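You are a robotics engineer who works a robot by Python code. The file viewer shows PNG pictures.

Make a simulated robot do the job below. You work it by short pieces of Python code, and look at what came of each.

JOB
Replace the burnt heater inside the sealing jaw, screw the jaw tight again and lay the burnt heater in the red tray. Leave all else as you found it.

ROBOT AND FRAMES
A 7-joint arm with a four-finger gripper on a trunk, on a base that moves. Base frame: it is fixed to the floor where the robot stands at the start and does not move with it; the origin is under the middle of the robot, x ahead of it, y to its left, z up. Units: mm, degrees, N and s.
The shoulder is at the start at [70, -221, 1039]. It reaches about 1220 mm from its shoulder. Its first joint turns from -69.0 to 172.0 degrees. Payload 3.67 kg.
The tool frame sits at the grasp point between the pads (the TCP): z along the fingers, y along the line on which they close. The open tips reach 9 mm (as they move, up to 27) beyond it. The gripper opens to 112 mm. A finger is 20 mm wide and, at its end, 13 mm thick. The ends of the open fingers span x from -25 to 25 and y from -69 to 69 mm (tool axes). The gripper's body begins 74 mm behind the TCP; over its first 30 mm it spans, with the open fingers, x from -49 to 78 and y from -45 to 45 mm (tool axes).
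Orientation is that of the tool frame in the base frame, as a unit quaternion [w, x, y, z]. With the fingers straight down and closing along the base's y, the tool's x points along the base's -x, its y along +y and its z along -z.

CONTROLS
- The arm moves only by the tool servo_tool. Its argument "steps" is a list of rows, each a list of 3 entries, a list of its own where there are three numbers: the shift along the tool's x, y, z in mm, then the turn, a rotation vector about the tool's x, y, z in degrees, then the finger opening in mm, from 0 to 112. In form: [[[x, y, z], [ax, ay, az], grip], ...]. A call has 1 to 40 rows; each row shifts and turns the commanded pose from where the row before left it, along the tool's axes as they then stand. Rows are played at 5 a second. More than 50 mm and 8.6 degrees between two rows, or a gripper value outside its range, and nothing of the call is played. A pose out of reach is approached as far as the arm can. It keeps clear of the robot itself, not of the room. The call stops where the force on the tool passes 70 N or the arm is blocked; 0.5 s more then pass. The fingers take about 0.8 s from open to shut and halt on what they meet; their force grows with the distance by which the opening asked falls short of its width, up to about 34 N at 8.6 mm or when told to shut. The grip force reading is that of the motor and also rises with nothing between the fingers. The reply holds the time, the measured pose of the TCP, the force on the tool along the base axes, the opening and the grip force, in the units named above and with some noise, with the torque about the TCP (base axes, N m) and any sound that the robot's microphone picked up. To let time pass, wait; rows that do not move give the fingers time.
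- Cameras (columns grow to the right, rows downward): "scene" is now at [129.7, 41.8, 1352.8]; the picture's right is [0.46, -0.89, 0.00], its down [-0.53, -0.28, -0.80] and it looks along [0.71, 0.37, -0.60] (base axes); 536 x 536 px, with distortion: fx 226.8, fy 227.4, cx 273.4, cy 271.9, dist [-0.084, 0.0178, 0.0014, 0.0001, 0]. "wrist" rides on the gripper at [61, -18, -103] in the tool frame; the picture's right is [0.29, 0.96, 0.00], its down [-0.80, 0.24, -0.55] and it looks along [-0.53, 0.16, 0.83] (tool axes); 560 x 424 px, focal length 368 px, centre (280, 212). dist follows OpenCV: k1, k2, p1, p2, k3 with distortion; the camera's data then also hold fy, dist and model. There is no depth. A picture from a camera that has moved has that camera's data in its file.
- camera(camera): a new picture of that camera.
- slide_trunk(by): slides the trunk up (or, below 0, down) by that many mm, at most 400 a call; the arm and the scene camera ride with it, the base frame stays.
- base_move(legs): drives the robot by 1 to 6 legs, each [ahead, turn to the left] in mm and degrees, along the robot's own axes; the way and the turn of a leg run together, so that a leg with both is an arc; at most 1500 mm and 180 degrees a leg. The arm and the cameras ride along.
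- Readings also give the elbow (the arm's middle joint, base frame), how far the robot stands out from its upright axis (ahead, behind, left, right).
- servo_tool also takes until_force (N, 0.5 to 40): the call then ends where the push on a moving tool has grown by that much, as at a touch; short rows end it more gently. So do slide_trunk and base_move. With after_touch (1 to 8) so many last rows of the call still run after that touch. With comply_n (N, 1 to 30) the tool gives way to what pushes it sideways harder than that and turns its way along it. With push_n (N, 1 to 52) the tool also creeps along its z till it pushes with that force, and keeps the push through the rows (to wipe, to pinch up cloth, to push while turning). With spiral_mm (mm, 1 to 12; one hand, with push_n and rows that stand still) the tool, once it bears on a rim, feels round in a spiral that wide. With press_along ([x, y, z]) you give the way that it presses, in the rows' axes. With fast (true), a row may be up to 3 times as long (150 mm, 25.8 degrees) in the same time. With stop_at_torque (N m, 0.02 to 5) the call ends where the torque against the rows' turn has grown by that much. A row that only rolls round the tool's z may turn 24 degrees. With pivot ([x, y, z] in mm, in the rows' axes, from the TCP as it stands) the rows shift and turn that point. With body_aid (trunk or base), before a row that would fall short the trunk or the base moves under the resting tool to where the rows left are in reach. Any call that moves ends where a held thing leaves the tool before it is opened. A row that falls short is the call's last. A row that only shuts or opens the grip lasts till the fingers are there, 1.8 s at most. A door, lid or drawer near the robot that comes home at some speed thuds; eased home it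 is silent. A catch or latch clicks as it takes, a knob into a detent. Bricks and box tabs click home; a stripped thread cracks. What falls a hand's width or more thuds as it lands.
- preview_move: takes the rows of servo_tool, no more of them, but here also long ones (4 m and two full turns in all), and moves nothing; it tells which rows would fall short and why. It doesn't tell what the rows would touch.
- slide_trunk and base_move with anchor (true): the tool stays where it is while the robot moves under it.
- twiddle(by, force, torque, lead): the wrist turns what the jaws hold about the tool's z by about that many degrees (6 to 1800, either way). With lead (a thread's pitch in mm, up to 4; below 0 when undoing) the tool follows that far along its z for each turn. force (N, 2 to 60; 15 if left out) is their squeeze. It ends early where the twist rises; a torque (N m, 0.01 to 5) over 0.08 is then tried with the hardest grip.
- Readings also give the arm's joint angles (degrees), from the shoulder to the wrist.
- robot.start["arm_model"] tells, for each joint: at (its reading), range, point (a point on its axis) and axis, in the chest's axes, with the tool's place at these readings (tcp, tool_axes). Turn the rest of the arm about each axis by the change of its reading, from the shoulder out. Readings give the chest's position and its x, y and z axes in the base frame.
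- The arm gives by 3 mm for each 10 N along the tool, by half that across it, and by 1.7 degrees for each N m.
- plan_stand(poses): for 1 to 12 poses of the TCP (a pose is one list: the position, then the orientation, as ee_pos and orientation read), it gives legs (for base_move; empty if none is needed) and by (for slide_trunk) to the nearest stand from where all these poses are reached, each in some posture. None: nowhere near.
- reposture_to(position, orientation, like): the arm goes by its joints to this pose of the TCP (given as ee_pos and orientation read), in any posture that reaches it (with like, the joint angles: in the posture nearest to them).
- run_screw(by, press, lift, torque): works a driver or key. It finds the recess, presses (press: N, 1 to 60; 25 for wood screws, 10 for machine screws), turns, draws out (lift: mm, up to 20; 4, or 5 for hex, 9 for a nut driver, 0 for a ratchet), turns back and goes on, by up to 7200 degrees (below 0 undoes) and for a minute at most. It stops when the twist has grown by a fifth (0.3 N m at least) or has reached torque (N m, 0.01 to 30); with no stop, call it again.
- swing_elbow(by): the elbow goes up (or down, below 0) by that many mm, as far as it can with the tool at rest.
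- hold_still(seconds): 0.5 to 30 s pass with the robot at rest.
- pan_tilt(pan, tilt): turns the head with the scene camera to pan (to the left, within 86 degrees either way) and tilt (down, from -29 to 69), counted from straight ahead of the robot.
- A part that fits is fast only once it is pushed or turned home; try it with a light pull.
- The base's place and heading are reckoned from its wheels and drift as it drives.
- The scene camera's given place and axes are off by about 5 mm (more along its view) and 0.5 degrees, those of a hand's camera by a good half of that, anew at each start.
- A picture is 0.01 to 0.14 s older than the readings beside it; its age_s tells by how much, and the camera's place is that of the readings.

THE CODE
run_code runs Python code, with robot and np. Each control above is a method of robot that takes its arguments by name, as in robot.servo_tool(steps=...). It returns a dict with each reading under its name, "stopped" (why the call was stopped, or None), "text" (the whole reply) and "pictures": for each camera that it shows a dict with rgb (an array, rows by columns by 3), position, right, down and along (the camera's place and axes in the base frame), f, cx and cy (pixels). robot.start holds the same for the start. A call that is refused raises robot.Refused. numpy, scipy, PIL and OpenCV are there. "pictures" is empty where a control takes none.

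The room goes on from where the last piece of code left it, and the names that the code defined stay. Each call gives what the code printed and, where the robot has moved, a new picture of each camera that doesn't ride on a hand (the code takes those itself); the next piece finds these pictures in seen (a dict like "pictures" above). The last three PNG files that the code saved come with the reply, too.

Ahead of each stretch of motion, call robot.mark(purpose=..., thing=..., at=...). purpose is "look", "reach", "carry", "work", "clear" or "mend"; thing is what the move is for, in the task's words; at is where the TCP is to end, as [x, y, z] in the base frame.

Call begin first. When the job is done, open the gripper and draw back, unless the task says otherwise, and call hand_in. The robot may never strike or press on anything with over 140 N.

Request:
begin()

```text
The code runs in /workdir/runs/start0.
t: 0.0
ee_pos: [206.3, 389.3, 1084.4]
orientation: [0.0, 0.001, 1.0, 0.0]
wrist_force: [-0.1, -0.3, -0.5]
moment: [0.03, 0.01, -0.01]
width: 112.0
grip_force: 0.1
joint angles: [120.3, -20.2, 108.4, 103.0, 119.0, 89.9, -52.1]
elbow: [476.7, -8.5, 1290.2]
trunk travel left (down, up): [-487.0, 353.0]
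robot x, y, heading: [-1.3, 3.2, -0.3]
stands out: [572.0, 280.0, 468.0, 308.0]
chest position: [-0.4, -0.7, 1040.0]
chest axes: [[1.0, 0.0, -0.0001], [0.0, 1.0, -0.0001], [0.0001, 0.0001, 1.0]]
head pan, tilt: [27.7, 37.0]
at 0 s; pictures: scene
```

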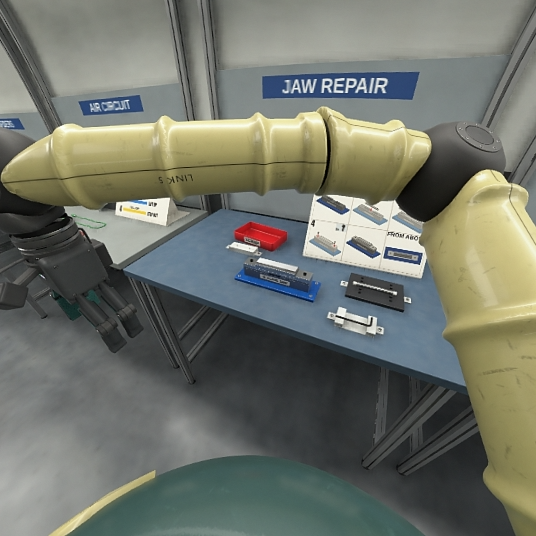

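```python
from PIL import Image
import cv2
print(robot.start.keys())
print(robot.start['arm_model'])
r=robot.camera(camera='scene')
p=r['pictures']['scene']
print({k:v for k,v in p.items() if k!='rgb'})
im=Image.fromarray(p['rgb'])
im.crop((200,170,450,360)).resize((1250,950),Image.LANCZOS).save('a.png')
r=robot.camera(camera='wrist')
w=r['pictures']['wrist']
print({k:v for k,v in w.items() if k!='rgb'})
Image.fromarray(w['rgb']).save('b.png')
```

```text
dict_keys(['stopped', 'text', 't', 'ee_pos', 'orientation', 'wrist_force', 'moment', 'width', 'grip_force', 'joint angles', 'elbow', 'trunk travel left (down, up)', 'robot x, y, heading', 'stands out', 'chest position', 'chest axes', 'head pan, tilt', 'pictures', 'arm_model'])
{'at': [120.33, -20.23, 108.45, 103.01, 119.04, 89.87, -52.09], 'range': [[-66.0, 170.0], [-23.0, 147.0], [-147.0, 147.0], [2.0, 144.0], [-164.0, 164.0], [-115.0, 115.0], [-172.0, 172.0]], 'point': [[69.9, -136.2, 0.1], [69.9, -221.5, 0.1], [196.2, -167.6, 74.0], [474.8, -9.2, 250.5], [405.7, 131.7, 267.9], [205.3, 389.4, 267.3], [205.3, 389.4, 212.3]], 'axis': [[0.0, -1.0, -0.0001], [0.5051, 0.0, -0.8631], [0.8098, 0.3458, 0.4739], [-0.3847, -0.2969, 0.874], [-0.6139, 0.7894, -0.002], [-0.7894, -0.6139, -0.0007], [0.0004, 0.0007, -1.0]], 'slides': [False, False, False, False, False, False, False], 'tcp': [205.4, 389.5, 45.8], 'tool_axes': [[-1.0, 0.0006, -0.0004], [0.0006, 1.0, 0.0007], [0.0004, 0.0007, -1.0]]}
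{'position': array([ 129.7,   41.8, 1352.8]), 'right': array([ 0.4643, -0.8857,  0.    ]), 'down': array([-0.5325, -0.2791, -0.7991]), 'along': array([ 0.7077,  0.371 , -0.6013]), 'f': 226.8, 'cx': 273.4, 'cy': 271.9, 'fy': 227.4, 'dist': array([-0.084 ,  0.0178,  0.0014,  0.0001,  0.    ]), 'model': 'radial', 'age_s': 0.036}
{'position': array([ 144.1,  371.3, 1187.4]), 'right': array([-2.877e-01,  9.577e-01, -2.000e-04]), 'down': array([0.7968, 0.2394, 0.5548]), 'along': array([ 0.5314,  0.1595, -0.832 ]), 'f': 368.1, 'cx': 280.0, 'cy': 212.0, 'age_s': 0.048}
at 0 s; pictures: a.png, b.png
```

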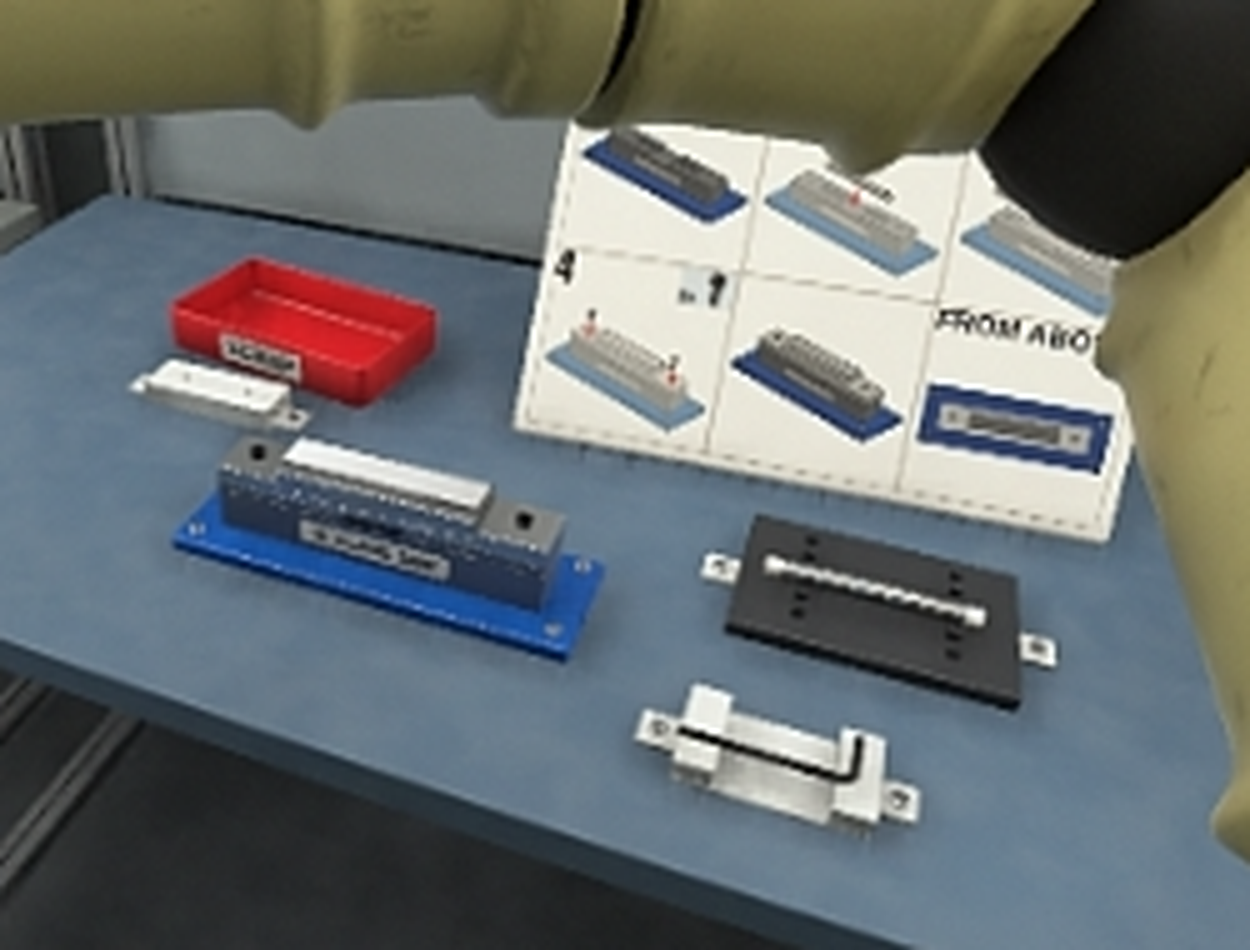

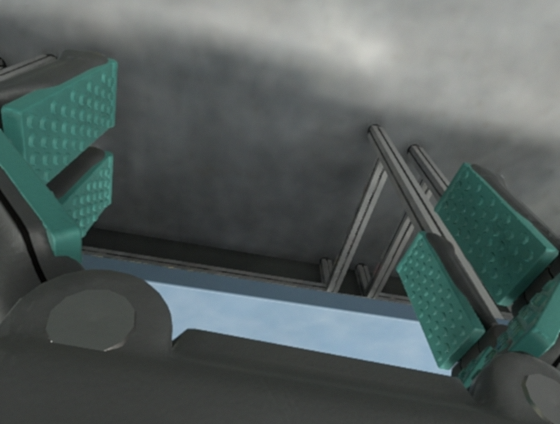

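```python
from scipy.spatial.transform import Rotation as Rot, Slerp
from PIL import ImageDraw
np.set_printoptions(precision=2,suppress=True)
def grab(cam,n=1):
    ims=[]
    for i in range(n):
        r=robot.camera(camera=cam); p=r['pictures'][cam]; ims.append(p['rgb'].astype(float))
    p=dict(p); p['rgb']=np.clip(np.mean(ims,0),0,255).astype(np.uint8); p['r']={k:v for k,v in r.items() if k!='pictures'}
    return p
def Kof(p): return np.array([[p['f'],0,p['cx']],[0,p.get('fy',p['f']),p['cy']],[0,0,1.]])
def Dof(p): return np.array(p.get('dist',np.zeros(5)),float)
def Rc(p): return np.array([p['right'],p['down'],p['along']]).T
def ray(p,u,v):
    x=cv2.undistortPointsIter(np.array([[[u,v]]],float),Kof(p),Dof(p),None,None,(3,50,1e-9))[0,0]
    d=Rc(p)@np.array([x[0],x[1],1]); return d/np.linalg.norm(d)
def onz(p,u,v,z):
    d=ray(p,u,v); o=np.array(p['position']); return o+d*(z-o[2])/d[2]
def proj(p,X):
    X=np.atleast_2d(np.array(X,float)); c=(X-p['position'])@Rc(p)
    return cv2.projectPoints(c.reshape(-1,1,3),np.zeros(3),np.zeros(3),Kof(p),Dof(p))[0].reshape(-1,2)
def tri(obs):
    A=np.zeros((3,3));b=np.zeros(3)
    for p,u,v in obs:
        d=ray(p,u,v);M=np.eye(3)-np.outer(d,d);A+=M;b+=M@p['position']
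    X=np.linalg.solve(A,b)
    return X,[np.round(proj(p,X)[0]-[u,v],1) for p,u,v in obs]
def zoom(p,box,name,s=None,grid=10,pts=None):
    x0,y0,x1,y1=[int(round(b)) for b in box]
    if s is None: s=max(1,int(1200/max(x1-x0,y1-y0)))
    im=Image.fromarray(p['rgb']).crop((x0,y0,x1,y1)).resize(((x1-x0)*s,(y1-y0)*s),Image.BICUBIC)
    d=ImageDraw.Draw(im)
    if grid:
        for x in range((x0//grid+1)*grid,x1,grid):
            X=(x-x0+.5)*s; d.line([X,0,X,8],fill=(255,255,0)); d.text((X-8,9),str(x),fill=(255,255,0))
        for y in range((y0//grid+1)*grid,y1,grid):
            Y=(y-y0+.5)*s; d.line([0,Y,8,Y],fill=(255,255,0)); d.text((10,Y-5),str(y),fill=(255,255,0))
    if pts is not None:
        for u,v in pts:
            X=(u-x0+.5)*s;Y=(v-y0+.5)*s
            d.line([X-5,Y,X+5,Y],fill=(255,0,255));d.line([X,Y-5,X,Y+5],fill=(255,0,255))
    im.save(name); return s
S0=grab('scene',8); W0=grab('wrist',2)
print(S0['r'])
print(zoom(S0,(300,180,440,290),'a.png'))
print(zoom(S0,(100,180,500,480),'b.png',grid=20))
print(zoom(S0,(215,210,335,310),'c.png'))
```

```text
{'stopped': None, 'text': 'taken', 'taken': ''}
8
3
10
at 0 s; pictures: a.png, b.png, c.png
```

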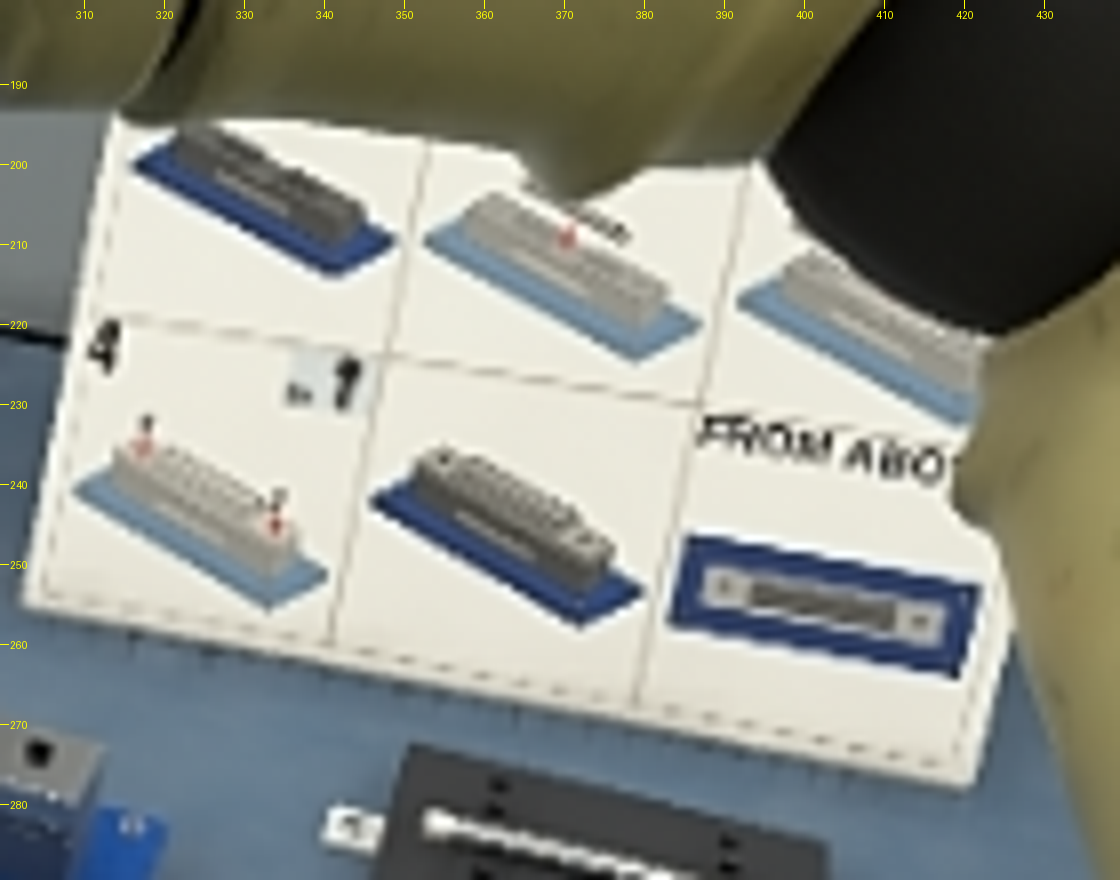

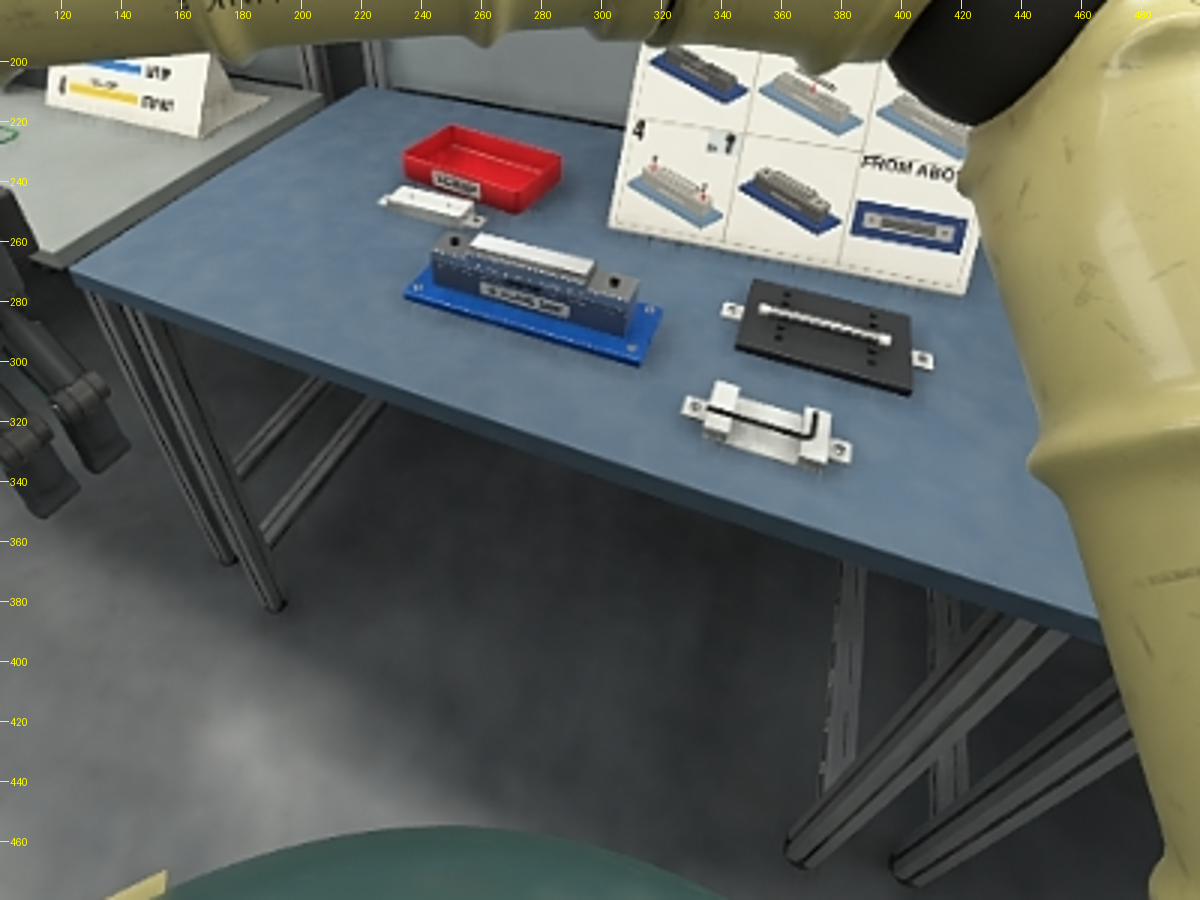

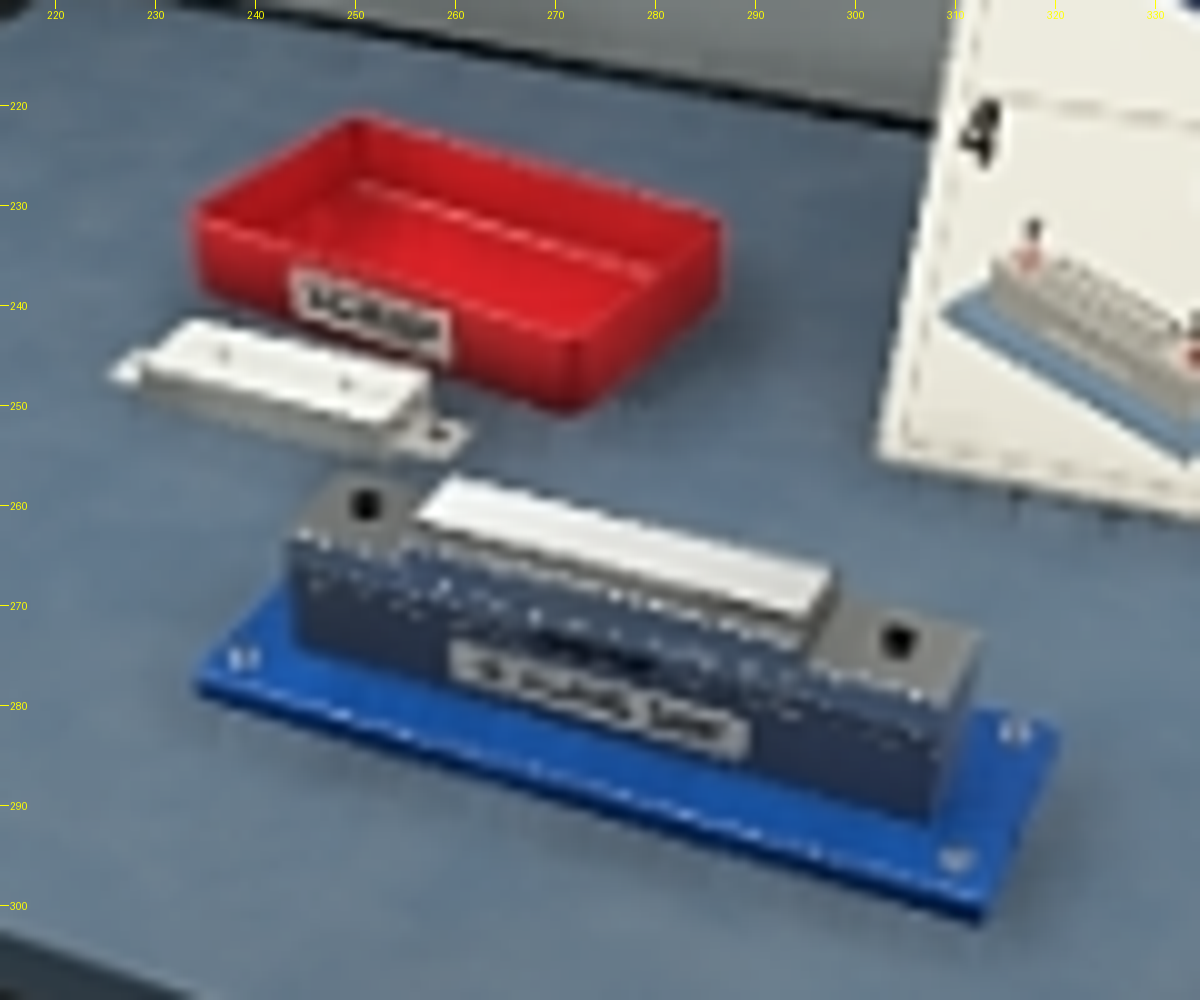

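```python
zoom(W0,(60,200,540,400),'a.png',grid=20)
def plane(p,pts):
    D=np.array([ray(p,u,v) for u,v in pts]); n=np.linalg.svd(D)[2][-1]; return n,n@p['position']
n1,d1=plane(S0,[(124,269.5),(300,329.5),(465,383.5)])
n2,d2=plane(W0,[(160,285),(415,319)])
for y in (-100,200,500):
    xz=np.linalg.solve([[n1[0],n1[2]],[n2[0],n2[2]]],[d1-n1[1]*y,d2-n2[1]*y]); print(y,xz)
for z in (750,800,850,900):
    print(z,[onz(S0,u,v,z)[:2] for u,v in [(124,269.5),(300,329.5),(465,383.5),(221,208.5)]],[onz(W0,u,v,z)[:2] for u,v in [(160,285),(415,319)]])
print(onz(S0,191.5,383,0),onz(S0,365.5,468,0),onz(S0,175.5,367,0),onz(S0,401,473,0),onz(W0,374,127,0),onz(W0,414,147,0))
```

```text
-100 [495.2  904.85]
200 [500.35 870.99]
500 [505.5  837.12]
750 [array([ 533.69, 1038.83]), array([599.23, 188.19]), array([ 630.9 , -300.21]), array([1332.23, 1095.77])] [array([618.64, 307.54]), array([572.83, 749.7 ])]
800 [array([500.18, 956.13]), array([560.28, 176.05]), array([ 589.33, -271.84]), array([1232.49, 1008.35])] [array([564.39, 314.83]), array([523.82, 706.45])]
850 [array([466.67, 873.43]), array([521.33, 163.91]), array([ 547.75, -243.47]), array([1132.74,  920.92])] [array([510.15, 322.12]), array([474.81, 663.19])]
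900 [array([433.16, 790.73]), array([482.39, 151.77]), array([ 506.18, -215.1 ]), array([1033. ,  833.5])] [array([455.9 , 329.41]), array([425.8 , 619.93])]
[490.53 797.37   0.  ] [ 553.46 -232.1     0.  ] [519.87 964.67   0.  ] [ 607.47 -388.98    0.  ] [482.87 802.63   0.  ] [509.2  966.07   0.  ]
at 0 s; pictures: a.png
```

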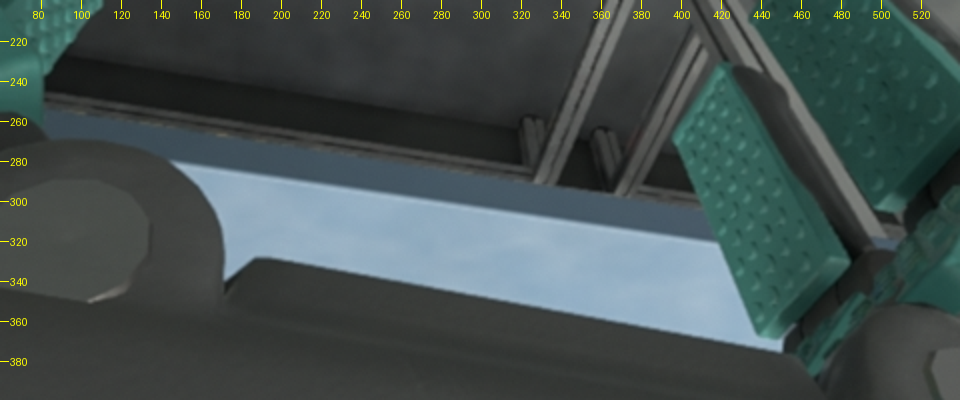

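```python
for u,v0 in [(140,275),(220,305),(300,335),(380,362),(450,385)]:
    print(u,[(v,int(S0['rgb'][v,u,2])) for v in range(v0-7,v0+12)])
```

```text
140 [(268, 150), (269, 149), (270, 148), (271, 147), (272, 146), (273, 146), (274, 148), (275, 146), (276, 102), (277, 71), (278, 73), (279, 73), (280, 74), (281, 56), (282, 12), (283, 17), (284, 37), (285, 43), (286, 44)]
220 [(298, 141), (299, 141), (300, 141), (301, 142), (302, 141), (303, 145), (304, 129), (305, 79), (306, 65), (307, 67), (308, 67), (309, 67), (310, 65), (311, 36), (312, 33), (313, 35), (314, 47), (315, 62), (316, 59)]
300 [(328, 139), (329, 138), (330, 139), (331, 139), (332, 101), (333, 58), (334, 57), (335, 59), (336, 57), (337, 57), (338, 58), (339, 46), (340, 40), (341, 40), (342, 40), (343, 40), (344, 40), (345, 41), (346, 42)]
380 [(355, 145), (356, 145), (357, 147), (358, 138), (359, 72), (360, 54), (361, 57), (362, 57), (363, 57), (364, 55), (365, 56), (366, 49), (367, 34), (368, 27), (369, 26), (370, 31), (371, 29), (372, 38), (373, 47)]
450 [(378, 140), (379, 138), (380, 146), (381, 103), (382, 57), (383, 53), (384, 54), (385, 55), (386, 55), (387, 56), (388, 54), (389, 56), (390, 74), (391, 70), (392, 70), (393, 71), (394, 72), (395, 73), (396, 75)]
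at 0 s; pictures: none, as the robot has not moved
```

```python
E=[(140,275.9),(220,304.6),(300,332.0),(380,358.6),(450,381.0)]
n1,d1=plane(S0,E)
n2,d2=plane(W0,[(146,280),(416,320)])
for y in (-100,200,500):
    xz=np.linalg.solve([[n1[0],n1[2]],[n2[0],n2[2]]],[d1-n1[1]*y,d2-n2[1]*y]); print(y,xz)
for z in (800,825,850,875):
    print(z,[onz(S0,u,v,z)[:2] for u,v in E],[onz(W0,u,v,z)[:2] for u,v in [(146,280),(416,320)]])
Z=840
for n,(u,v,h) in dict(s1=(251,260,45),s2=(304.3,273.4,45),pl1=(234,277,6),pl2=(313,300,6),pl3=(320.5,282,6),h1=(236.8,245,16),h2=(249,247.8,16),tray1=(233.5,231,30),tray2=(271.5,243.5,30),tray3=(287,231,30),tray4=(250,221,30),heat1=(353,282,15),heat2=(396.5,293,15),key1=(335,315.5,25),key2=(370.5,325,25),key3=(371.5,316.5,25),card1=(302.5,255,0),card2=(421,277.5,0)).items():
    print(n,onz(S0,u,v,Z+h))
zoom(S0,(320,265,420,345),'a.png')
```

```text
-100 [506.17 882.19]
200 [497.45 866.73]
500 [488.74 851.26]
800 [array([504.51, 852.44]), array([531.29, 458.59]), array([551.53, 172.43]), array([567.11, -59.12]), array([ 579.79, -235.77])] [array([560.12, 294.34]), array([525.47, 709.08])]
825 [array([487.56, 815.78]), array([513.12, 439.74]), array([532.46, 166.52]), array([547.33, -54.56]), array([ 559.44, -223.22])] [array([533.27, 299.31]), array([500.86, 687.29])]
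850 [array([470.61, 779.12]), array([494.96, 420.9 ]), array([513.38, 160.62]), array([527.55, -49.99]), array([ 539.08, -210.67])] [array([506.43, 304.27]), array([476.25, 665.49])]
875 [array([453.66, 742.46]), array([476.8 , 402.05]), array([494.3 , 154.71]), array([507.77, -45.43]), array([ 518.73, -198.12])] [array([479.58, 309.24]), array([451.64, 643.69])]
s1 [706.44 437.51 885.  ]
s2 [721.66 233.31 885.  ]
pl1 [632.94 466.56 846.  ]
pl2 [652.94 172.95 846.  ]
pl3 [751.01 180.25 846.  ]
h1 [812.3  579.07 856.  ]
h2 [816.81 519.13 856.  ]
tray1 [892.95 653.17 870.  ]
tray2 [871.67 439.89 870.  ]
tray3 [1008.38  430.65  870.  ]
tray4 [1022.86  644.28  870.  ]
heat1 [792.79  76.55 855.  ]
heat2 [803.02 -67.21 855.  ]
key1 [602.19  89.84 865.  ]
key2 [612.9   -8.64 865.  ]
key3 [646.61  -6.14 865.  ]
card1 [893.61 304.86 840.  ]
card2 [ 961.33 -150.37  840.  ]
at 0 s; pictures: a.png
```

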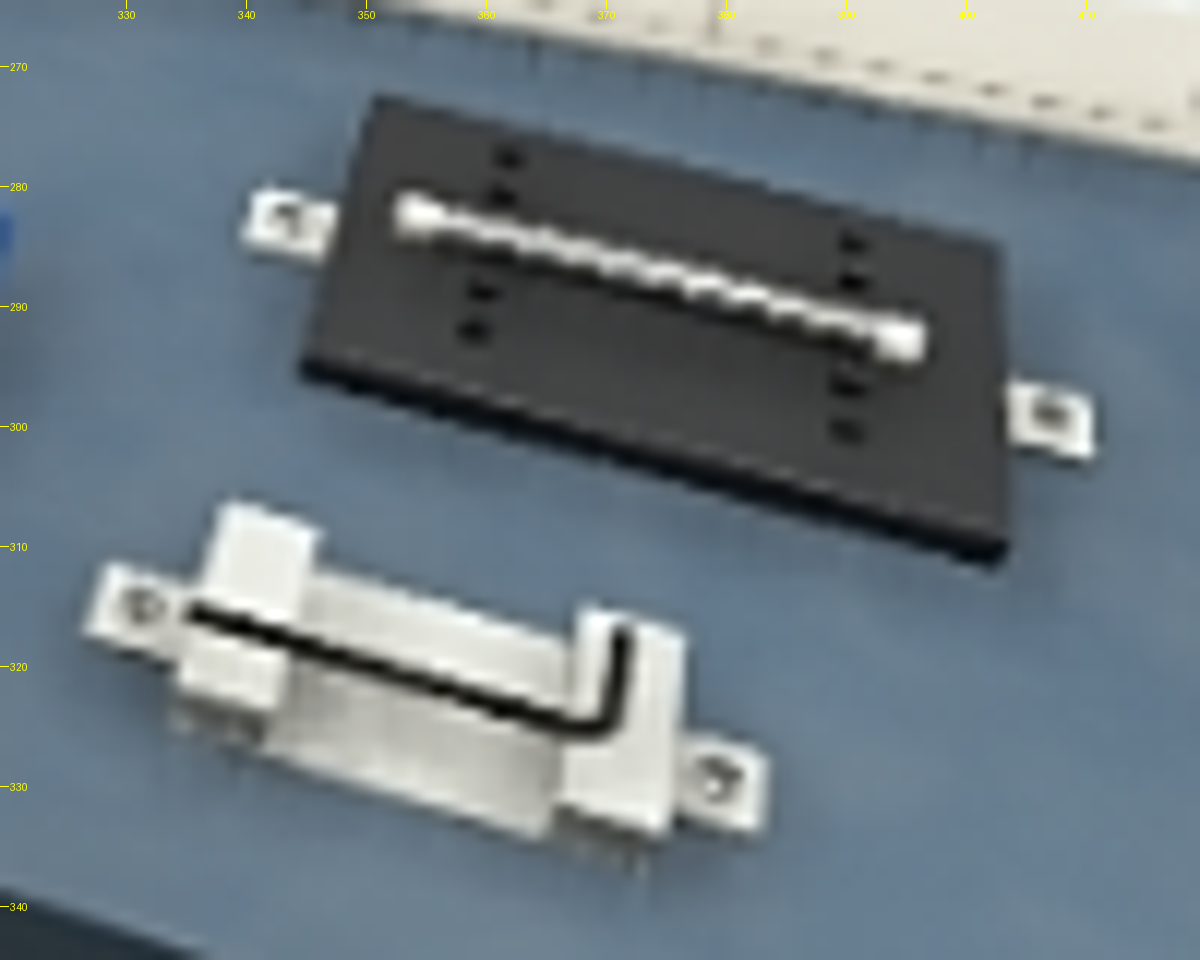

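```python
zoom(W0,(0,0,560,424),'a.png',s=2,grid=20)
zoom(S0,(0,190,170,370),'b.png',grid=20)
def q2R(q): return Rot.from_quat([q[1],q[2],q[3],q[0]]).as_matrix()
def R2q(R):
    q=Rot.from_matrix(R).as_quat(); return [float(q[3]),float(q[0]),float(q[1]),float(q[2])]
R0=q2R(robot.start['orientation']);P0=np.array(robot.start['ee_pos'])
print(R0.T@(W0['position']-P0)); print(np.round(R0.T@Rc(W0),4).tolist())
def ony(p,u,v,y):
    d=R0.T@ray(p,u,v);o=R0.T@(p['position']-P0);return o+d*(y-o[1])/d[1]
for uv in [(117,60),(115,124),(3,105),(47,182),(112,153),(110,200),(82,235),(57,203)]: print(uv,ony(W0,*uv,-56))
for uv in [(466,164),(436,207),(508,308),(555,262),(421,233),(397,268),(442,368),(476,340)]: print(uv,ony(W0,*uv,56))
```

```text
[  62.16  -18.12 -103.  ]
[[0.2896, -0.7963, -0.5311], [0.9571, 0.241, 0.1606], [0.0002, -0.5548, 0.832]]
(117, 60) [ 27.66 -56.     7.77]
(115, 124) [  7.51 -56.     9.04]
(3, 105) [ 31.04 -56.   -43.27]
(47, 182) [  9.25 -56.   -31.55]
(112, 153) [ -2.26 -56.     7.76]
(110, 200) [-21.47 -56.     8.27]
(82, 235) [-20.09 -56.   -13.98]
(57, 203) [  0.96 -56.   -27.68]
(466, 164) [28.18 56.    6.41]
(436, 207) [ 9.82 56.    7.56]
(508, 308) [ 11.37  56.   -40.57]
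(555, 262) [ 27.66  56.   -41.24]
(421, 233) [-1.63 56.    6.68]
(397, 268) [-20.64  56.     7.52]
(442, 368) [-18.16  56.   -38.3 ]
(476, 340) [ -2.11  56.   -40.16]
at 0 s; pictures: a.png, b.png
```

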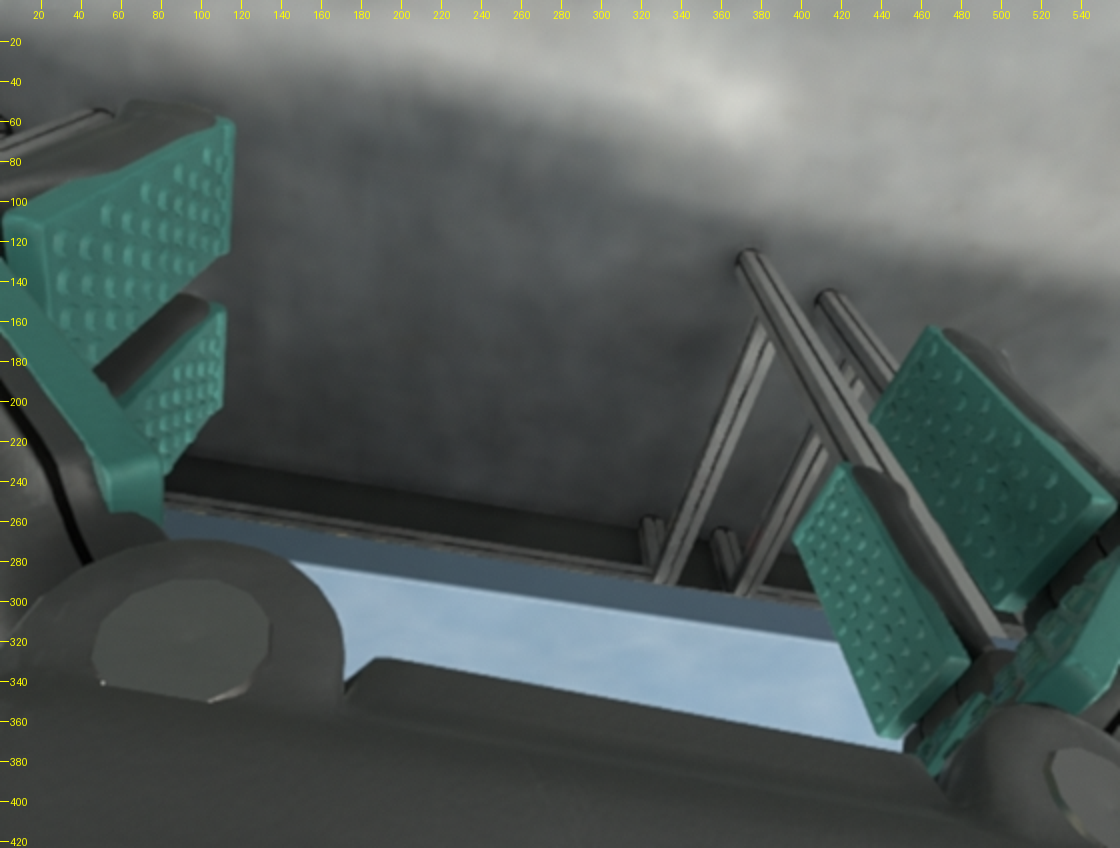

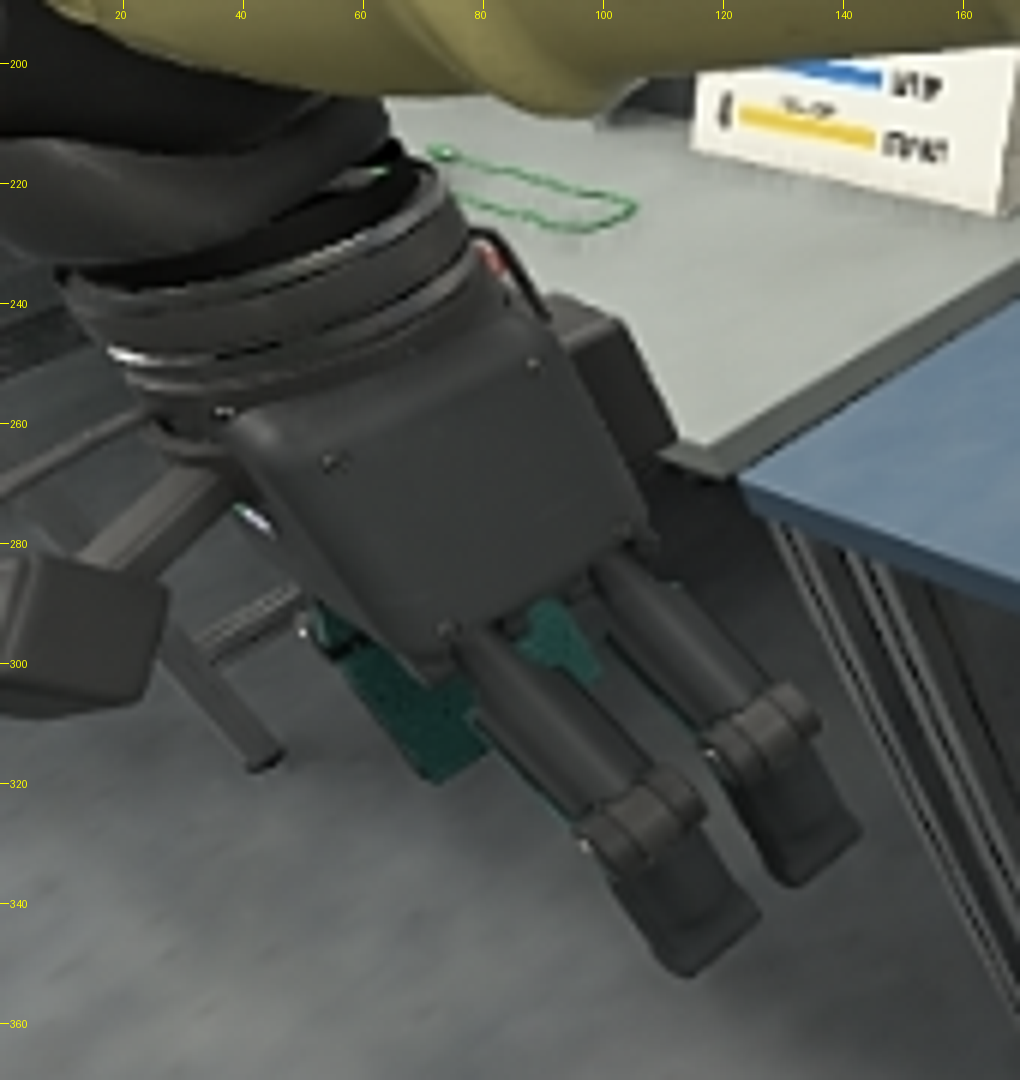

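```python
from scipy.optimize import least_squares
AM=robot.start['arm_model']
JA=np.array(AM['at']);JR=np.array(AM['range']);JP=np.array(AM['point']);JX=np.array(AM['axis']);JX=JX/np.linalg.norm(JX,axis=1)[:,None]
def rv(v): return Rot.from_rotvec(np.radians(np.array(v,float))).as_matrix()
def fk(q,pts=False):
    R=np.eye(3);t=np.zeros(3);L=[]
    for i in range(7):
        L.append(R@JP[i]+t)
        Ri=rv(JX[i]*(q[i]-JA[i])); t=t+R@(JP[i]-Ri@JP[i]); R=R@Ri
    P=R@np.array(AM['tcp'])+t; Rt=R@np.array(AM['tool_axes']).T
    return (P,Rt,np.array(L)) if pts else (P,Rt)
def ik(P,R,q0):
    def f(q):
        p,r=fk(q); return np.r_[p-P,200*Rot.from_matrix(r@R.T).as_rotvec(),0.002*(q-q0)]
    s=least_squares(f,np.clip(q0,JR[:,0]+1,JR[:,1]-1),bounds=(JR[:,0],JR[:,1]),max_nfev=60)
    return s.x,np.linalg.norm(s.fun[:6])
def Rdown(az):  # fingers down, tool x at azimuth az
    a=np.radians(az);x=np.array([np.cos(a),np.sin(a),0]);z=np.array([0,0,-1.]);return np.array([x,np.cross(z,x),z]).T
def Rkey(phi,yaw=4.):
    return Rdown(-90+yaw)@rv([phi,0,0])
print(Rkey(80))
def pose(P,R): return [float(a) for a in P]+R2q(R)
PS=dict(key=pose([575,40,880],Rkey(78)),s1=pose([740,460,945],Rdown(210)),s2=pose([660,230,945],Rdown(0)),lid=pose([705,330,915],Rdown(-86)),tray=pose([925,535,885],Rdown(-86)),heater=pose([787,5,885],Rdown(-86)),put=pose([570,330,885],Rdown(-86)))
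for k,v in PS.items():
    print(k,robot.plan_stand(poses=[v])['text'])
print(robot.plan_stand(poses=list(PS.values()))['text'])
for i in range(3):
    w=grab('wrist');print(w['position'],w['along']*1000)
```

```text
[[ 0.07 -0.17  0.98]
 [-1.   -0.01  0.07]
 [ 0.   -0.98 -0.17]]
key legs: []
by: 0.0
s1 legs: [[0.0, 63.4], [167.7, 0.0], [0.0, -63.4]]
by: 0.0
s2 legs: []
by: 0.0
lid legs: [[0.0, -90.0], [-75.0, 0.0], [0.0, 90.0]]
by: 0.0
tray legs: [[0.0, 36.9], [375.0, 0.0], [0.0, -36.9]]
by: 0.0
heater legs: []
by: 0.0
put legs: []
by: 0.0
legs: [[0.0, 36.9], [375.0, 0.0], [0.0, -36.9]]
by: 300.0
[ 144.1  371.3 1187.4] [ 531.4  159.5 -832. ]
[ 144.1  371.3 1187.4] [ 531.4  159.5 -832. ]
[ 144.1  371.3 1187.4] [ 531.4  159.5 -832. ]
at 0 s; pictures: scene
```

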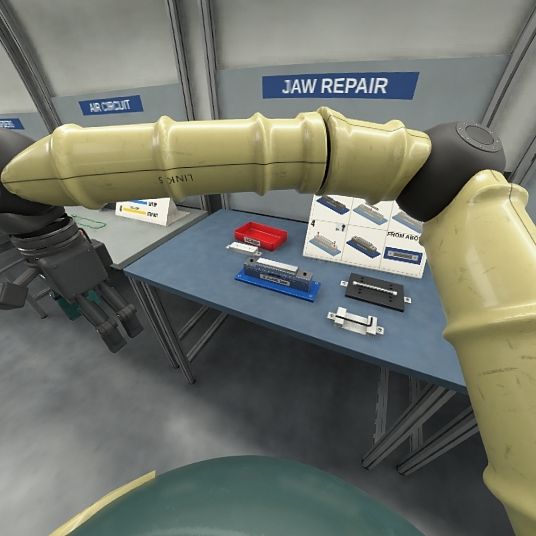

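```python
def rel_rows(P,R,way,grip):
    rows=[]
    for i,(P2,R2) in enumerate(way):
        g=grip[i] if hasattr(grip,'__len__') else grip
        rows.append([[float(a) for a in R.T@(np.array(P2)-P)],[float(a) for a in np.degrees(Rot.from_matrix(R.T@R2).as_rotvec())],float(g)])
        P,R=np.array(P2,float),R2
    return rows
def tostand(st,P,R):
    Rz=rv([0,0,st[2]]);return Rz.T@(np.array(P,float)-[st[0],st[1],st[3]]),Rz.T@R
WAY=[([620,250,1060],Rdown(-86)),([590,60,1000],Rdown(-86)),([520,40,900],Rkey(80)),([578,40,880],Rkey(80)),([578,40,1000],Rkey(80)),([712,280,950],Rdown(-86)),([740,460,945],Rdown(210)),([925,535,885],Rdown(-86)),([787,5,885],Rdown(-86))]
for st in [(80,420,0,150),(0,450,0,100),(0,0,40,200),(100,520,-20,100),(60,500,0,0)]:
    r=robot.preview_move(steps=rel_rows(P0,R0,[tostand(st,*w) for w in WAY],30))
    print(st,r['text'],[k for k in r])
```

```text
(80, 420, 0, 150) would fall short: row 1, 2, 3, 4, 5, 6, 7, 8, 9 (row 1: joint 6, 7 at its end (1 is at the shoulder); short by 77.0 mm and 11.0 degrees; another posture of the arm reaches the last pose; with body_aid the robot looks for a place from which the rows are in reach) ['stopped', 'text', 'would fall short', 'pictures']
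(0, 450, 0, 100) would fall short: row 1, 2, 3, 4, 5, 6, 7, 8, 9 (row 1: joint 6, 7 at its end (1 is at the shoulder); short by 120.0 mm and 16.0 degrees; another posture of the arm reaches the last pose; with body_aid the robot looks for a place from which the rows are in reach) ['stopped', 'text', 'would fall short', 'pictures']
(0, 0, 40, 200) would fall short: row 2, 3, 4, 5, 6 (row 2: joint 7 at its end (1 is at the shoulder); short by 30.0 mm and 1.0 degrees; another posture of the arm reaches the last pose; with body_aid the robot looks for a place from which the rows are in reach) ['stopped', 'text', 'would fall short', 'pictures']
(100, 520, -20, 100) would fall short: row 1, 2, 3, 4, 5, 6, 7, 8, 9 (row 1: joint 6, 7 at its end (1 is at the shoulder); short by 114.0 mm and 21.0 degrees; another posture of the arm reaches the last pose; with body_aid the robot looks for a place from which the rows are in reach) ['stopped', 'text', 'would fall short', 'pictures']
(60, 500, 0, 0) would fall short: row 1, 2, 3, 4, 5, 6, 7, 8, 9 (row 1: joint 6, 7 at its end (1 is at the shoulder); short by 113.0 mm and 15.0 degrees; another posture of the arm reaches the last pose; with body_aid the robot looks for a place from which the rows are in reach) ['stopped', 'text', 'would fall short', 'pictures']
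at 0 s; pictures: scene
```

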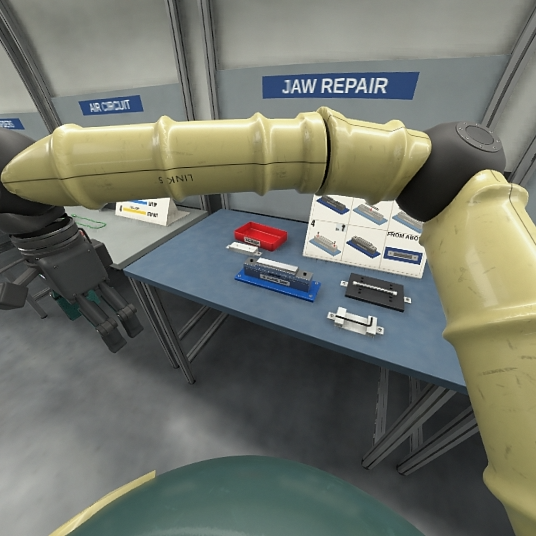

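```python
def interp(P,R,P2,R2,mm=40,deg=8):
    P=np.array(P,float);P2=np.array(P2,float)
    v=Rot.from_matrix(R.T@R2).as_rotvec();n=int(max(1,np.ceil(np.linalg.norm(P2-P)/mm),np.ceil(np.degrees(np.linalg.norm(v))/deg)))
    return [(P+(P2-P)*k/n,R@Rot.from_rotvec(v*k/n).as_matrix()) for k in range(1,n+1)]
def simpath(q,P,R,way,ch=np.array([0,0,1040.])):
    out=[]
    for P2,R2 in way:
        for p,r in interp(P,R,P2,R2,60,15):
            q,e=ik(p-ch,r,q)
        out.append((q,e,fk(q,True)[2][3]+ch));P,R=P2,R2
    return out
WAY=[([560,500,1100],Rdown(70)),([620,330,1080],Rdown(-20))]+[([590,60,1000],Rdown(-86)),([520,40,900],Rkey(80)),([578,40,880],Rkey(80)),([578,40,1000],Rkey(80)),([712,280,950],Rdown(-86)),([660,230,945],Rdown(0)),([700,380,945],Rdown(90)),([740,460,945],Rdown(200)),([705,330,915],Rdown(94)),([925,535,885],Rdown(94)),([787,5,885],Rdown(94))]
for st in [(80,420,0,150),(0,450,0,100),(0,0,40,200),(100,520,-20,100),(60,500,0,0),(100,330,0,100)]:
    w=[tostand(st,*w) for w in WAY]
    r=robot.preview_move(steps=rel_rows(P0,R0,w,30))
    print(st,r['text'])
    for q,e,el in simpath(JA.copy(),P0,R0,w): print('   ',q.round(0),round(e,1),el.round(0))
```

```text
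(80, 420, 0, 150) would fall short: row 4, 5, 6, 7 (row 4: joint 4 at its end (1 is at the shoulder); short by 94.0 mm and 61.0 degrees; another posture of the arm reaches the last pose; with body_aid the robot looks for a place from which the rows are in reach)
    [122.  22.  77. 125. 114.  74.  26.] 0.0 [ 495. -386. 1293.]
    [133.  38.  56. 129. 115.  68.  96.] 0.0 [ 396. -518. 1318.]
    [146.  72.  32. 134.  99.  77. 138.] 0.0 [ 195. -710. 1171.]
    [129. 147.  23. 144.   6.  13. 123.] 27.7 [-242. -517.  744.]
    [140. 147.  17. 143.   7.  27. 121.] 0.0 [-179. -517.  690.]
    [147. 147.  30. 144.  48.  30.  91.] 51.4 [-133. -520.  664.]
    [ 92.  48.  85. 119.  90.  87. 158.] 0.0 [ 445. -583. 1050.]
    [ 92.  56.  84. 127.  89.  86.  71.] 0.0 [ 391. -632. 1049.]
    [ 92.  37.  85. 118.  90.  86.  -9.] 0.0 [ 506. -506. 1051.]
    [  92.   27.   85.  108.   90.   86. -119.] 0.0 [ 549. -427. 1051.]
    [ 89.  43.  84. 119.  87.  85. -18.] 0.0 [ 478. -546. 1032.]
    [ 87.  11.  85.  73.  88.  84. -32.] 0.0 [ 586. -288. 1008.]
    [ 88.  66.  83. 104.  87.  82. -55.] 0.0 [ 313. -682. 1027.]
(0, 450, 0, 100) would fall short: row 4, 5, 6, 7 (row 4: joint 4 at its end (1 is at the shoulder); short by 55.0 mm and 36.0 degrees; another posture of the arm reaches the last pose; with body_aid the robot looks for a place from which the rows are in reach)
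    [121.  27.  79. 117. 116.  81.  15.] 0.0 [ 488. -422. 1279.]
    [131.  41.  61. 118. 117.  77.  86.] 0.0 [ 397. -536. 1297.]
    [140.  69.  42. 122. 104.  82. 130.] 0.0 [ 225. -698. 1183.]
    [144. 142.  26. 144.  23.  31. 114.] 8.7 [-140. -551.  695.]
    [154. 142.  18. 139.  19.  35. 115.] 0.0 [ -78. -552.  665.]
    [168. 147.  27. 144.  38.  55. 101.] 9.2 [  17. -518.  615.]
    [124.  38.  49. 108. 111.  66. 142.] 0.0 [ 438. -519. 1258.]
    [122.  49.  54. 116. 104.  71.  59.] 0.0 [ 393. -592. 1214.]
    [112.  34.  65. 108. 104.  73. -22.] 0.0 [ 492. -485. 1196.]
    [ 101.   27.   79.   98.   99.   82. -130.] 0.0 [ 542. -425. 1124.]
    [104.  41.  71. 109.  98.  78. -28.] 0.0 [ 477. -533. 1133.]
    [ 95.   7.  75.  58. 102.  81. -45.] 0.0 [ 589. -252. 1078.]
    [102.  59.  69.  91.  96.  80. -64.] 0.0 [ 360. -652. 1089.]
(0, 0, 40, 200) would fall short: row 4, 5, 6, 7 (row 4: joint 4, 7 at its end (1 is at the shoulder); short by 104.0 mm and 67.0 degrees; another posture of the arm reaches the last pose; with body_aid the robot looks for a place from which the rows are in reach)
    [114.  22.  67.  95. 112.  75.  36.] 0.0 [ 526. -389. 1230.]
    [129.  36.  47. 111. 115.  64. 118.] 0.0 [ 428. -502. 1295.]
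    [155.  32.  -2. 137. 114.  31. 172.] 0.0 [ 287. -496. 1426.]
    [  -3.   52.  126.  144.  119. -107.   -5.] 19.3 [  71. -610.  693.]
    [-13.  51. 144. 143. 128. -95.  -6.] 0.0 [  23. -611.  697.]
    [ -5.  42. 147. 144. 120. -99. -20.] 59.6 [  63. -556.  641.]
    [  28.   20.  147.  116.  164. -115.  -35.] 172.9 [ 326. -380.  615.]
    [  20.   23.  147.  127.  164. -115. -117.] 174.7 [ 263. -409.  594.]
    [  31.   10.  147.  108.  164. -115. -172.] 201.4 [ 364. -292.  615.]
    [ 119.   12.   27.   82.  140.   49. -127.] 0.0 [ 533. -310. 1263.]
    [129.   4.   6. 101. 164.  29. -39.] 0.0 [ 495. -257. 1340.]
    [ 94.   1.  15.  25. 164.  70. -48.] 0.0 [ 591. -221. 1039.]
    [137.  29. -13. 112. 149.  21. -54.] 0.0 [ 405. -482. 1343.]
(100, 520, -20, 100) would fall short: row 4, 7, 8 (row 4: joint 4 at its end (1 is at the shoulder); short by 37.0 mm and 24.0 degrees; another posture of the arm reaches the last pose; with body_aid the robot looks for a place from which the rows are in reach)
    [122.  16.  85. 122. 119.  77.  12.] 0.0 [ 503. -331. 1308.]
    [132.  29.  64. 121. 121.  70.  78.] 0.0 [ 430. -443. 1345.]
    [139.  50.  39. 121. 112.  68. 119.] 0.0 [ 321. -606. 1286.]
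    [144. 110.  10. 142. -11.  22. 163.] 0.0 [  -0. -713.  882.]
    [167. 111. -11. 137.  -8.  24. 158.] 0.0 [  61. -703.  840.]
    [170. 105.  -0. 143.  13.  31. 151.] 0.2 [  83. -725.  905.]
    [122.  25.  55. 112. 112.  63. 138.] 0.0 [ 490. -417. 1280.]
    [118.  36.  60. 119. 105.  69.  54.] 0.0 [ 465. -505. 1229.]
    [110.  22.  71. 112. 103.  73. -25.] 0.0 [ 540. -384. 1197.]
    [  98.   14.   84.  104.   97.   84. -131.] 0.0 [ 578. -315. 1108.]
    [100.  28.  78. 113.  96.  80. -31.] 0.0 [ 538. -437. 1117.]
    [ 94.  -5.  80.  68.  98.  82. -43.] 0.0 [ 584. -143. 1070.]
    [ 97.  45.  76.  91.  95.  81. -69.] 0.0 [ 463. -561. 1081.]
(60, 500, 0, 0) would fall short: row 4, 5, 6, 7 (row 4: joint 4 at its end (1 is at the shoulder); short by 62.0 mm and 40.0 degrees; another posture of the arm reaches the last pose; with body_aid the robot looks for a place from which the rows are in reach)
    [127.  33.  86. 121. 125.  89.  16.] 0.0 [ 435. -477. 1311.]
    [139.  49.  65. 121. 123.  87.  84.] 0.0 [ 325. -590. 1306.]
    [147.  80.  51. 123. 107. 100. 128.] 0.0 [ 155. -728. 1129.]
    [112. 130.  59. 144.  43.  12. 119.] 40.6 [-208. -642.  909.]
    [141. 136.  41. 144.  41.  34. 110.] 12.5 [-131. -601.  744.]
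    [113. 117.  74. 144.  47.  28. 132.] 27.7 [-118. -700.  951.]
    [101.  54.  92. 115. 101.  97. 148.] 0.0 [ 396. -623. 1105.]
    [ 98.  62.  96. 122. 100.  99.  61.] 0.0 [ 339. -666. 1082.]
    [ 95.  44.  99. 116.  99. 100. -17.] 0.0 [ 464. -560. 1080.]
    [  91.   34.  103.  108.   95.  103. -125.] 0.0 [ 522. -481. 1056.]
    [ 91.  50. 101. 117.  96. 100. -26.] 0.0 [ 434. -594. 1051.]
    [ 91.  18.  97.  75.  89.  97. -37.] 0.0 [ 576. -346. 1051.]
    [ 89.  69.  99.  98.  91.  98. -65.] 0.0 [ 293. -693. 1041.]
(100, 330, 0, 100) would fall short: row 4, 5, 6, 7 (row 4: joint 4 at its end (1 is at the shoulder); short by 108.0 mm and 70.0 degrees; another posture of the arm reaches the last pose; with body_aid the robot looks for a place from which the rows are in reach)
    [126.  12.  80. 118. 121.  74.  28.] 0.0 [ 492. -296. 1336.]
    [140.  26.  57. 125. 127.  63.  97.] 0.0 [ 392. -420. 1399.]
    [159.  47.  20. 138. 115.  58. 142.] 0.0 [ 232. -596. 1365.]
    [133. 147.  13. 144. -50.   5. 172.] 89.4 [-222. -512.  720.]
    [143. 147.   7. 144. -18.  19. 137.] 57.7 [-161. -508.  671.]
    [148. 139.  21. 144.  49.  17.  92.] 114.8 [-102. -574.  696.]
    [ 69.  34. 119. 119.  82. 113. 166.] 0.0 [ 497. -482.  893.]
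    [ 69.  42. 117. 128.  85. 110.  82.] 0.0 [ 458. -543.  908.]
    [ 78.  26. 106. 116.  85. 104.  -2.] 0.0 [ 546. -415.  953.]
    [  84.   17.  100.  105.   86.   99. -113.] 0.0 [ 575. -341.  991.]
    [ 78.  32. 103. 118.  84. 100. -10.] 0.0 [ 522. -467.  953.]
    [ 82.   3.  99.  69.  79.  95. -30.] 0.0 [ 586. -211.  970.]
    [ 76.  61. 104. 111.  84.  94. -45.] 0.0 [ 343. -661.  979.]
at 0 s; pictures: scene
```

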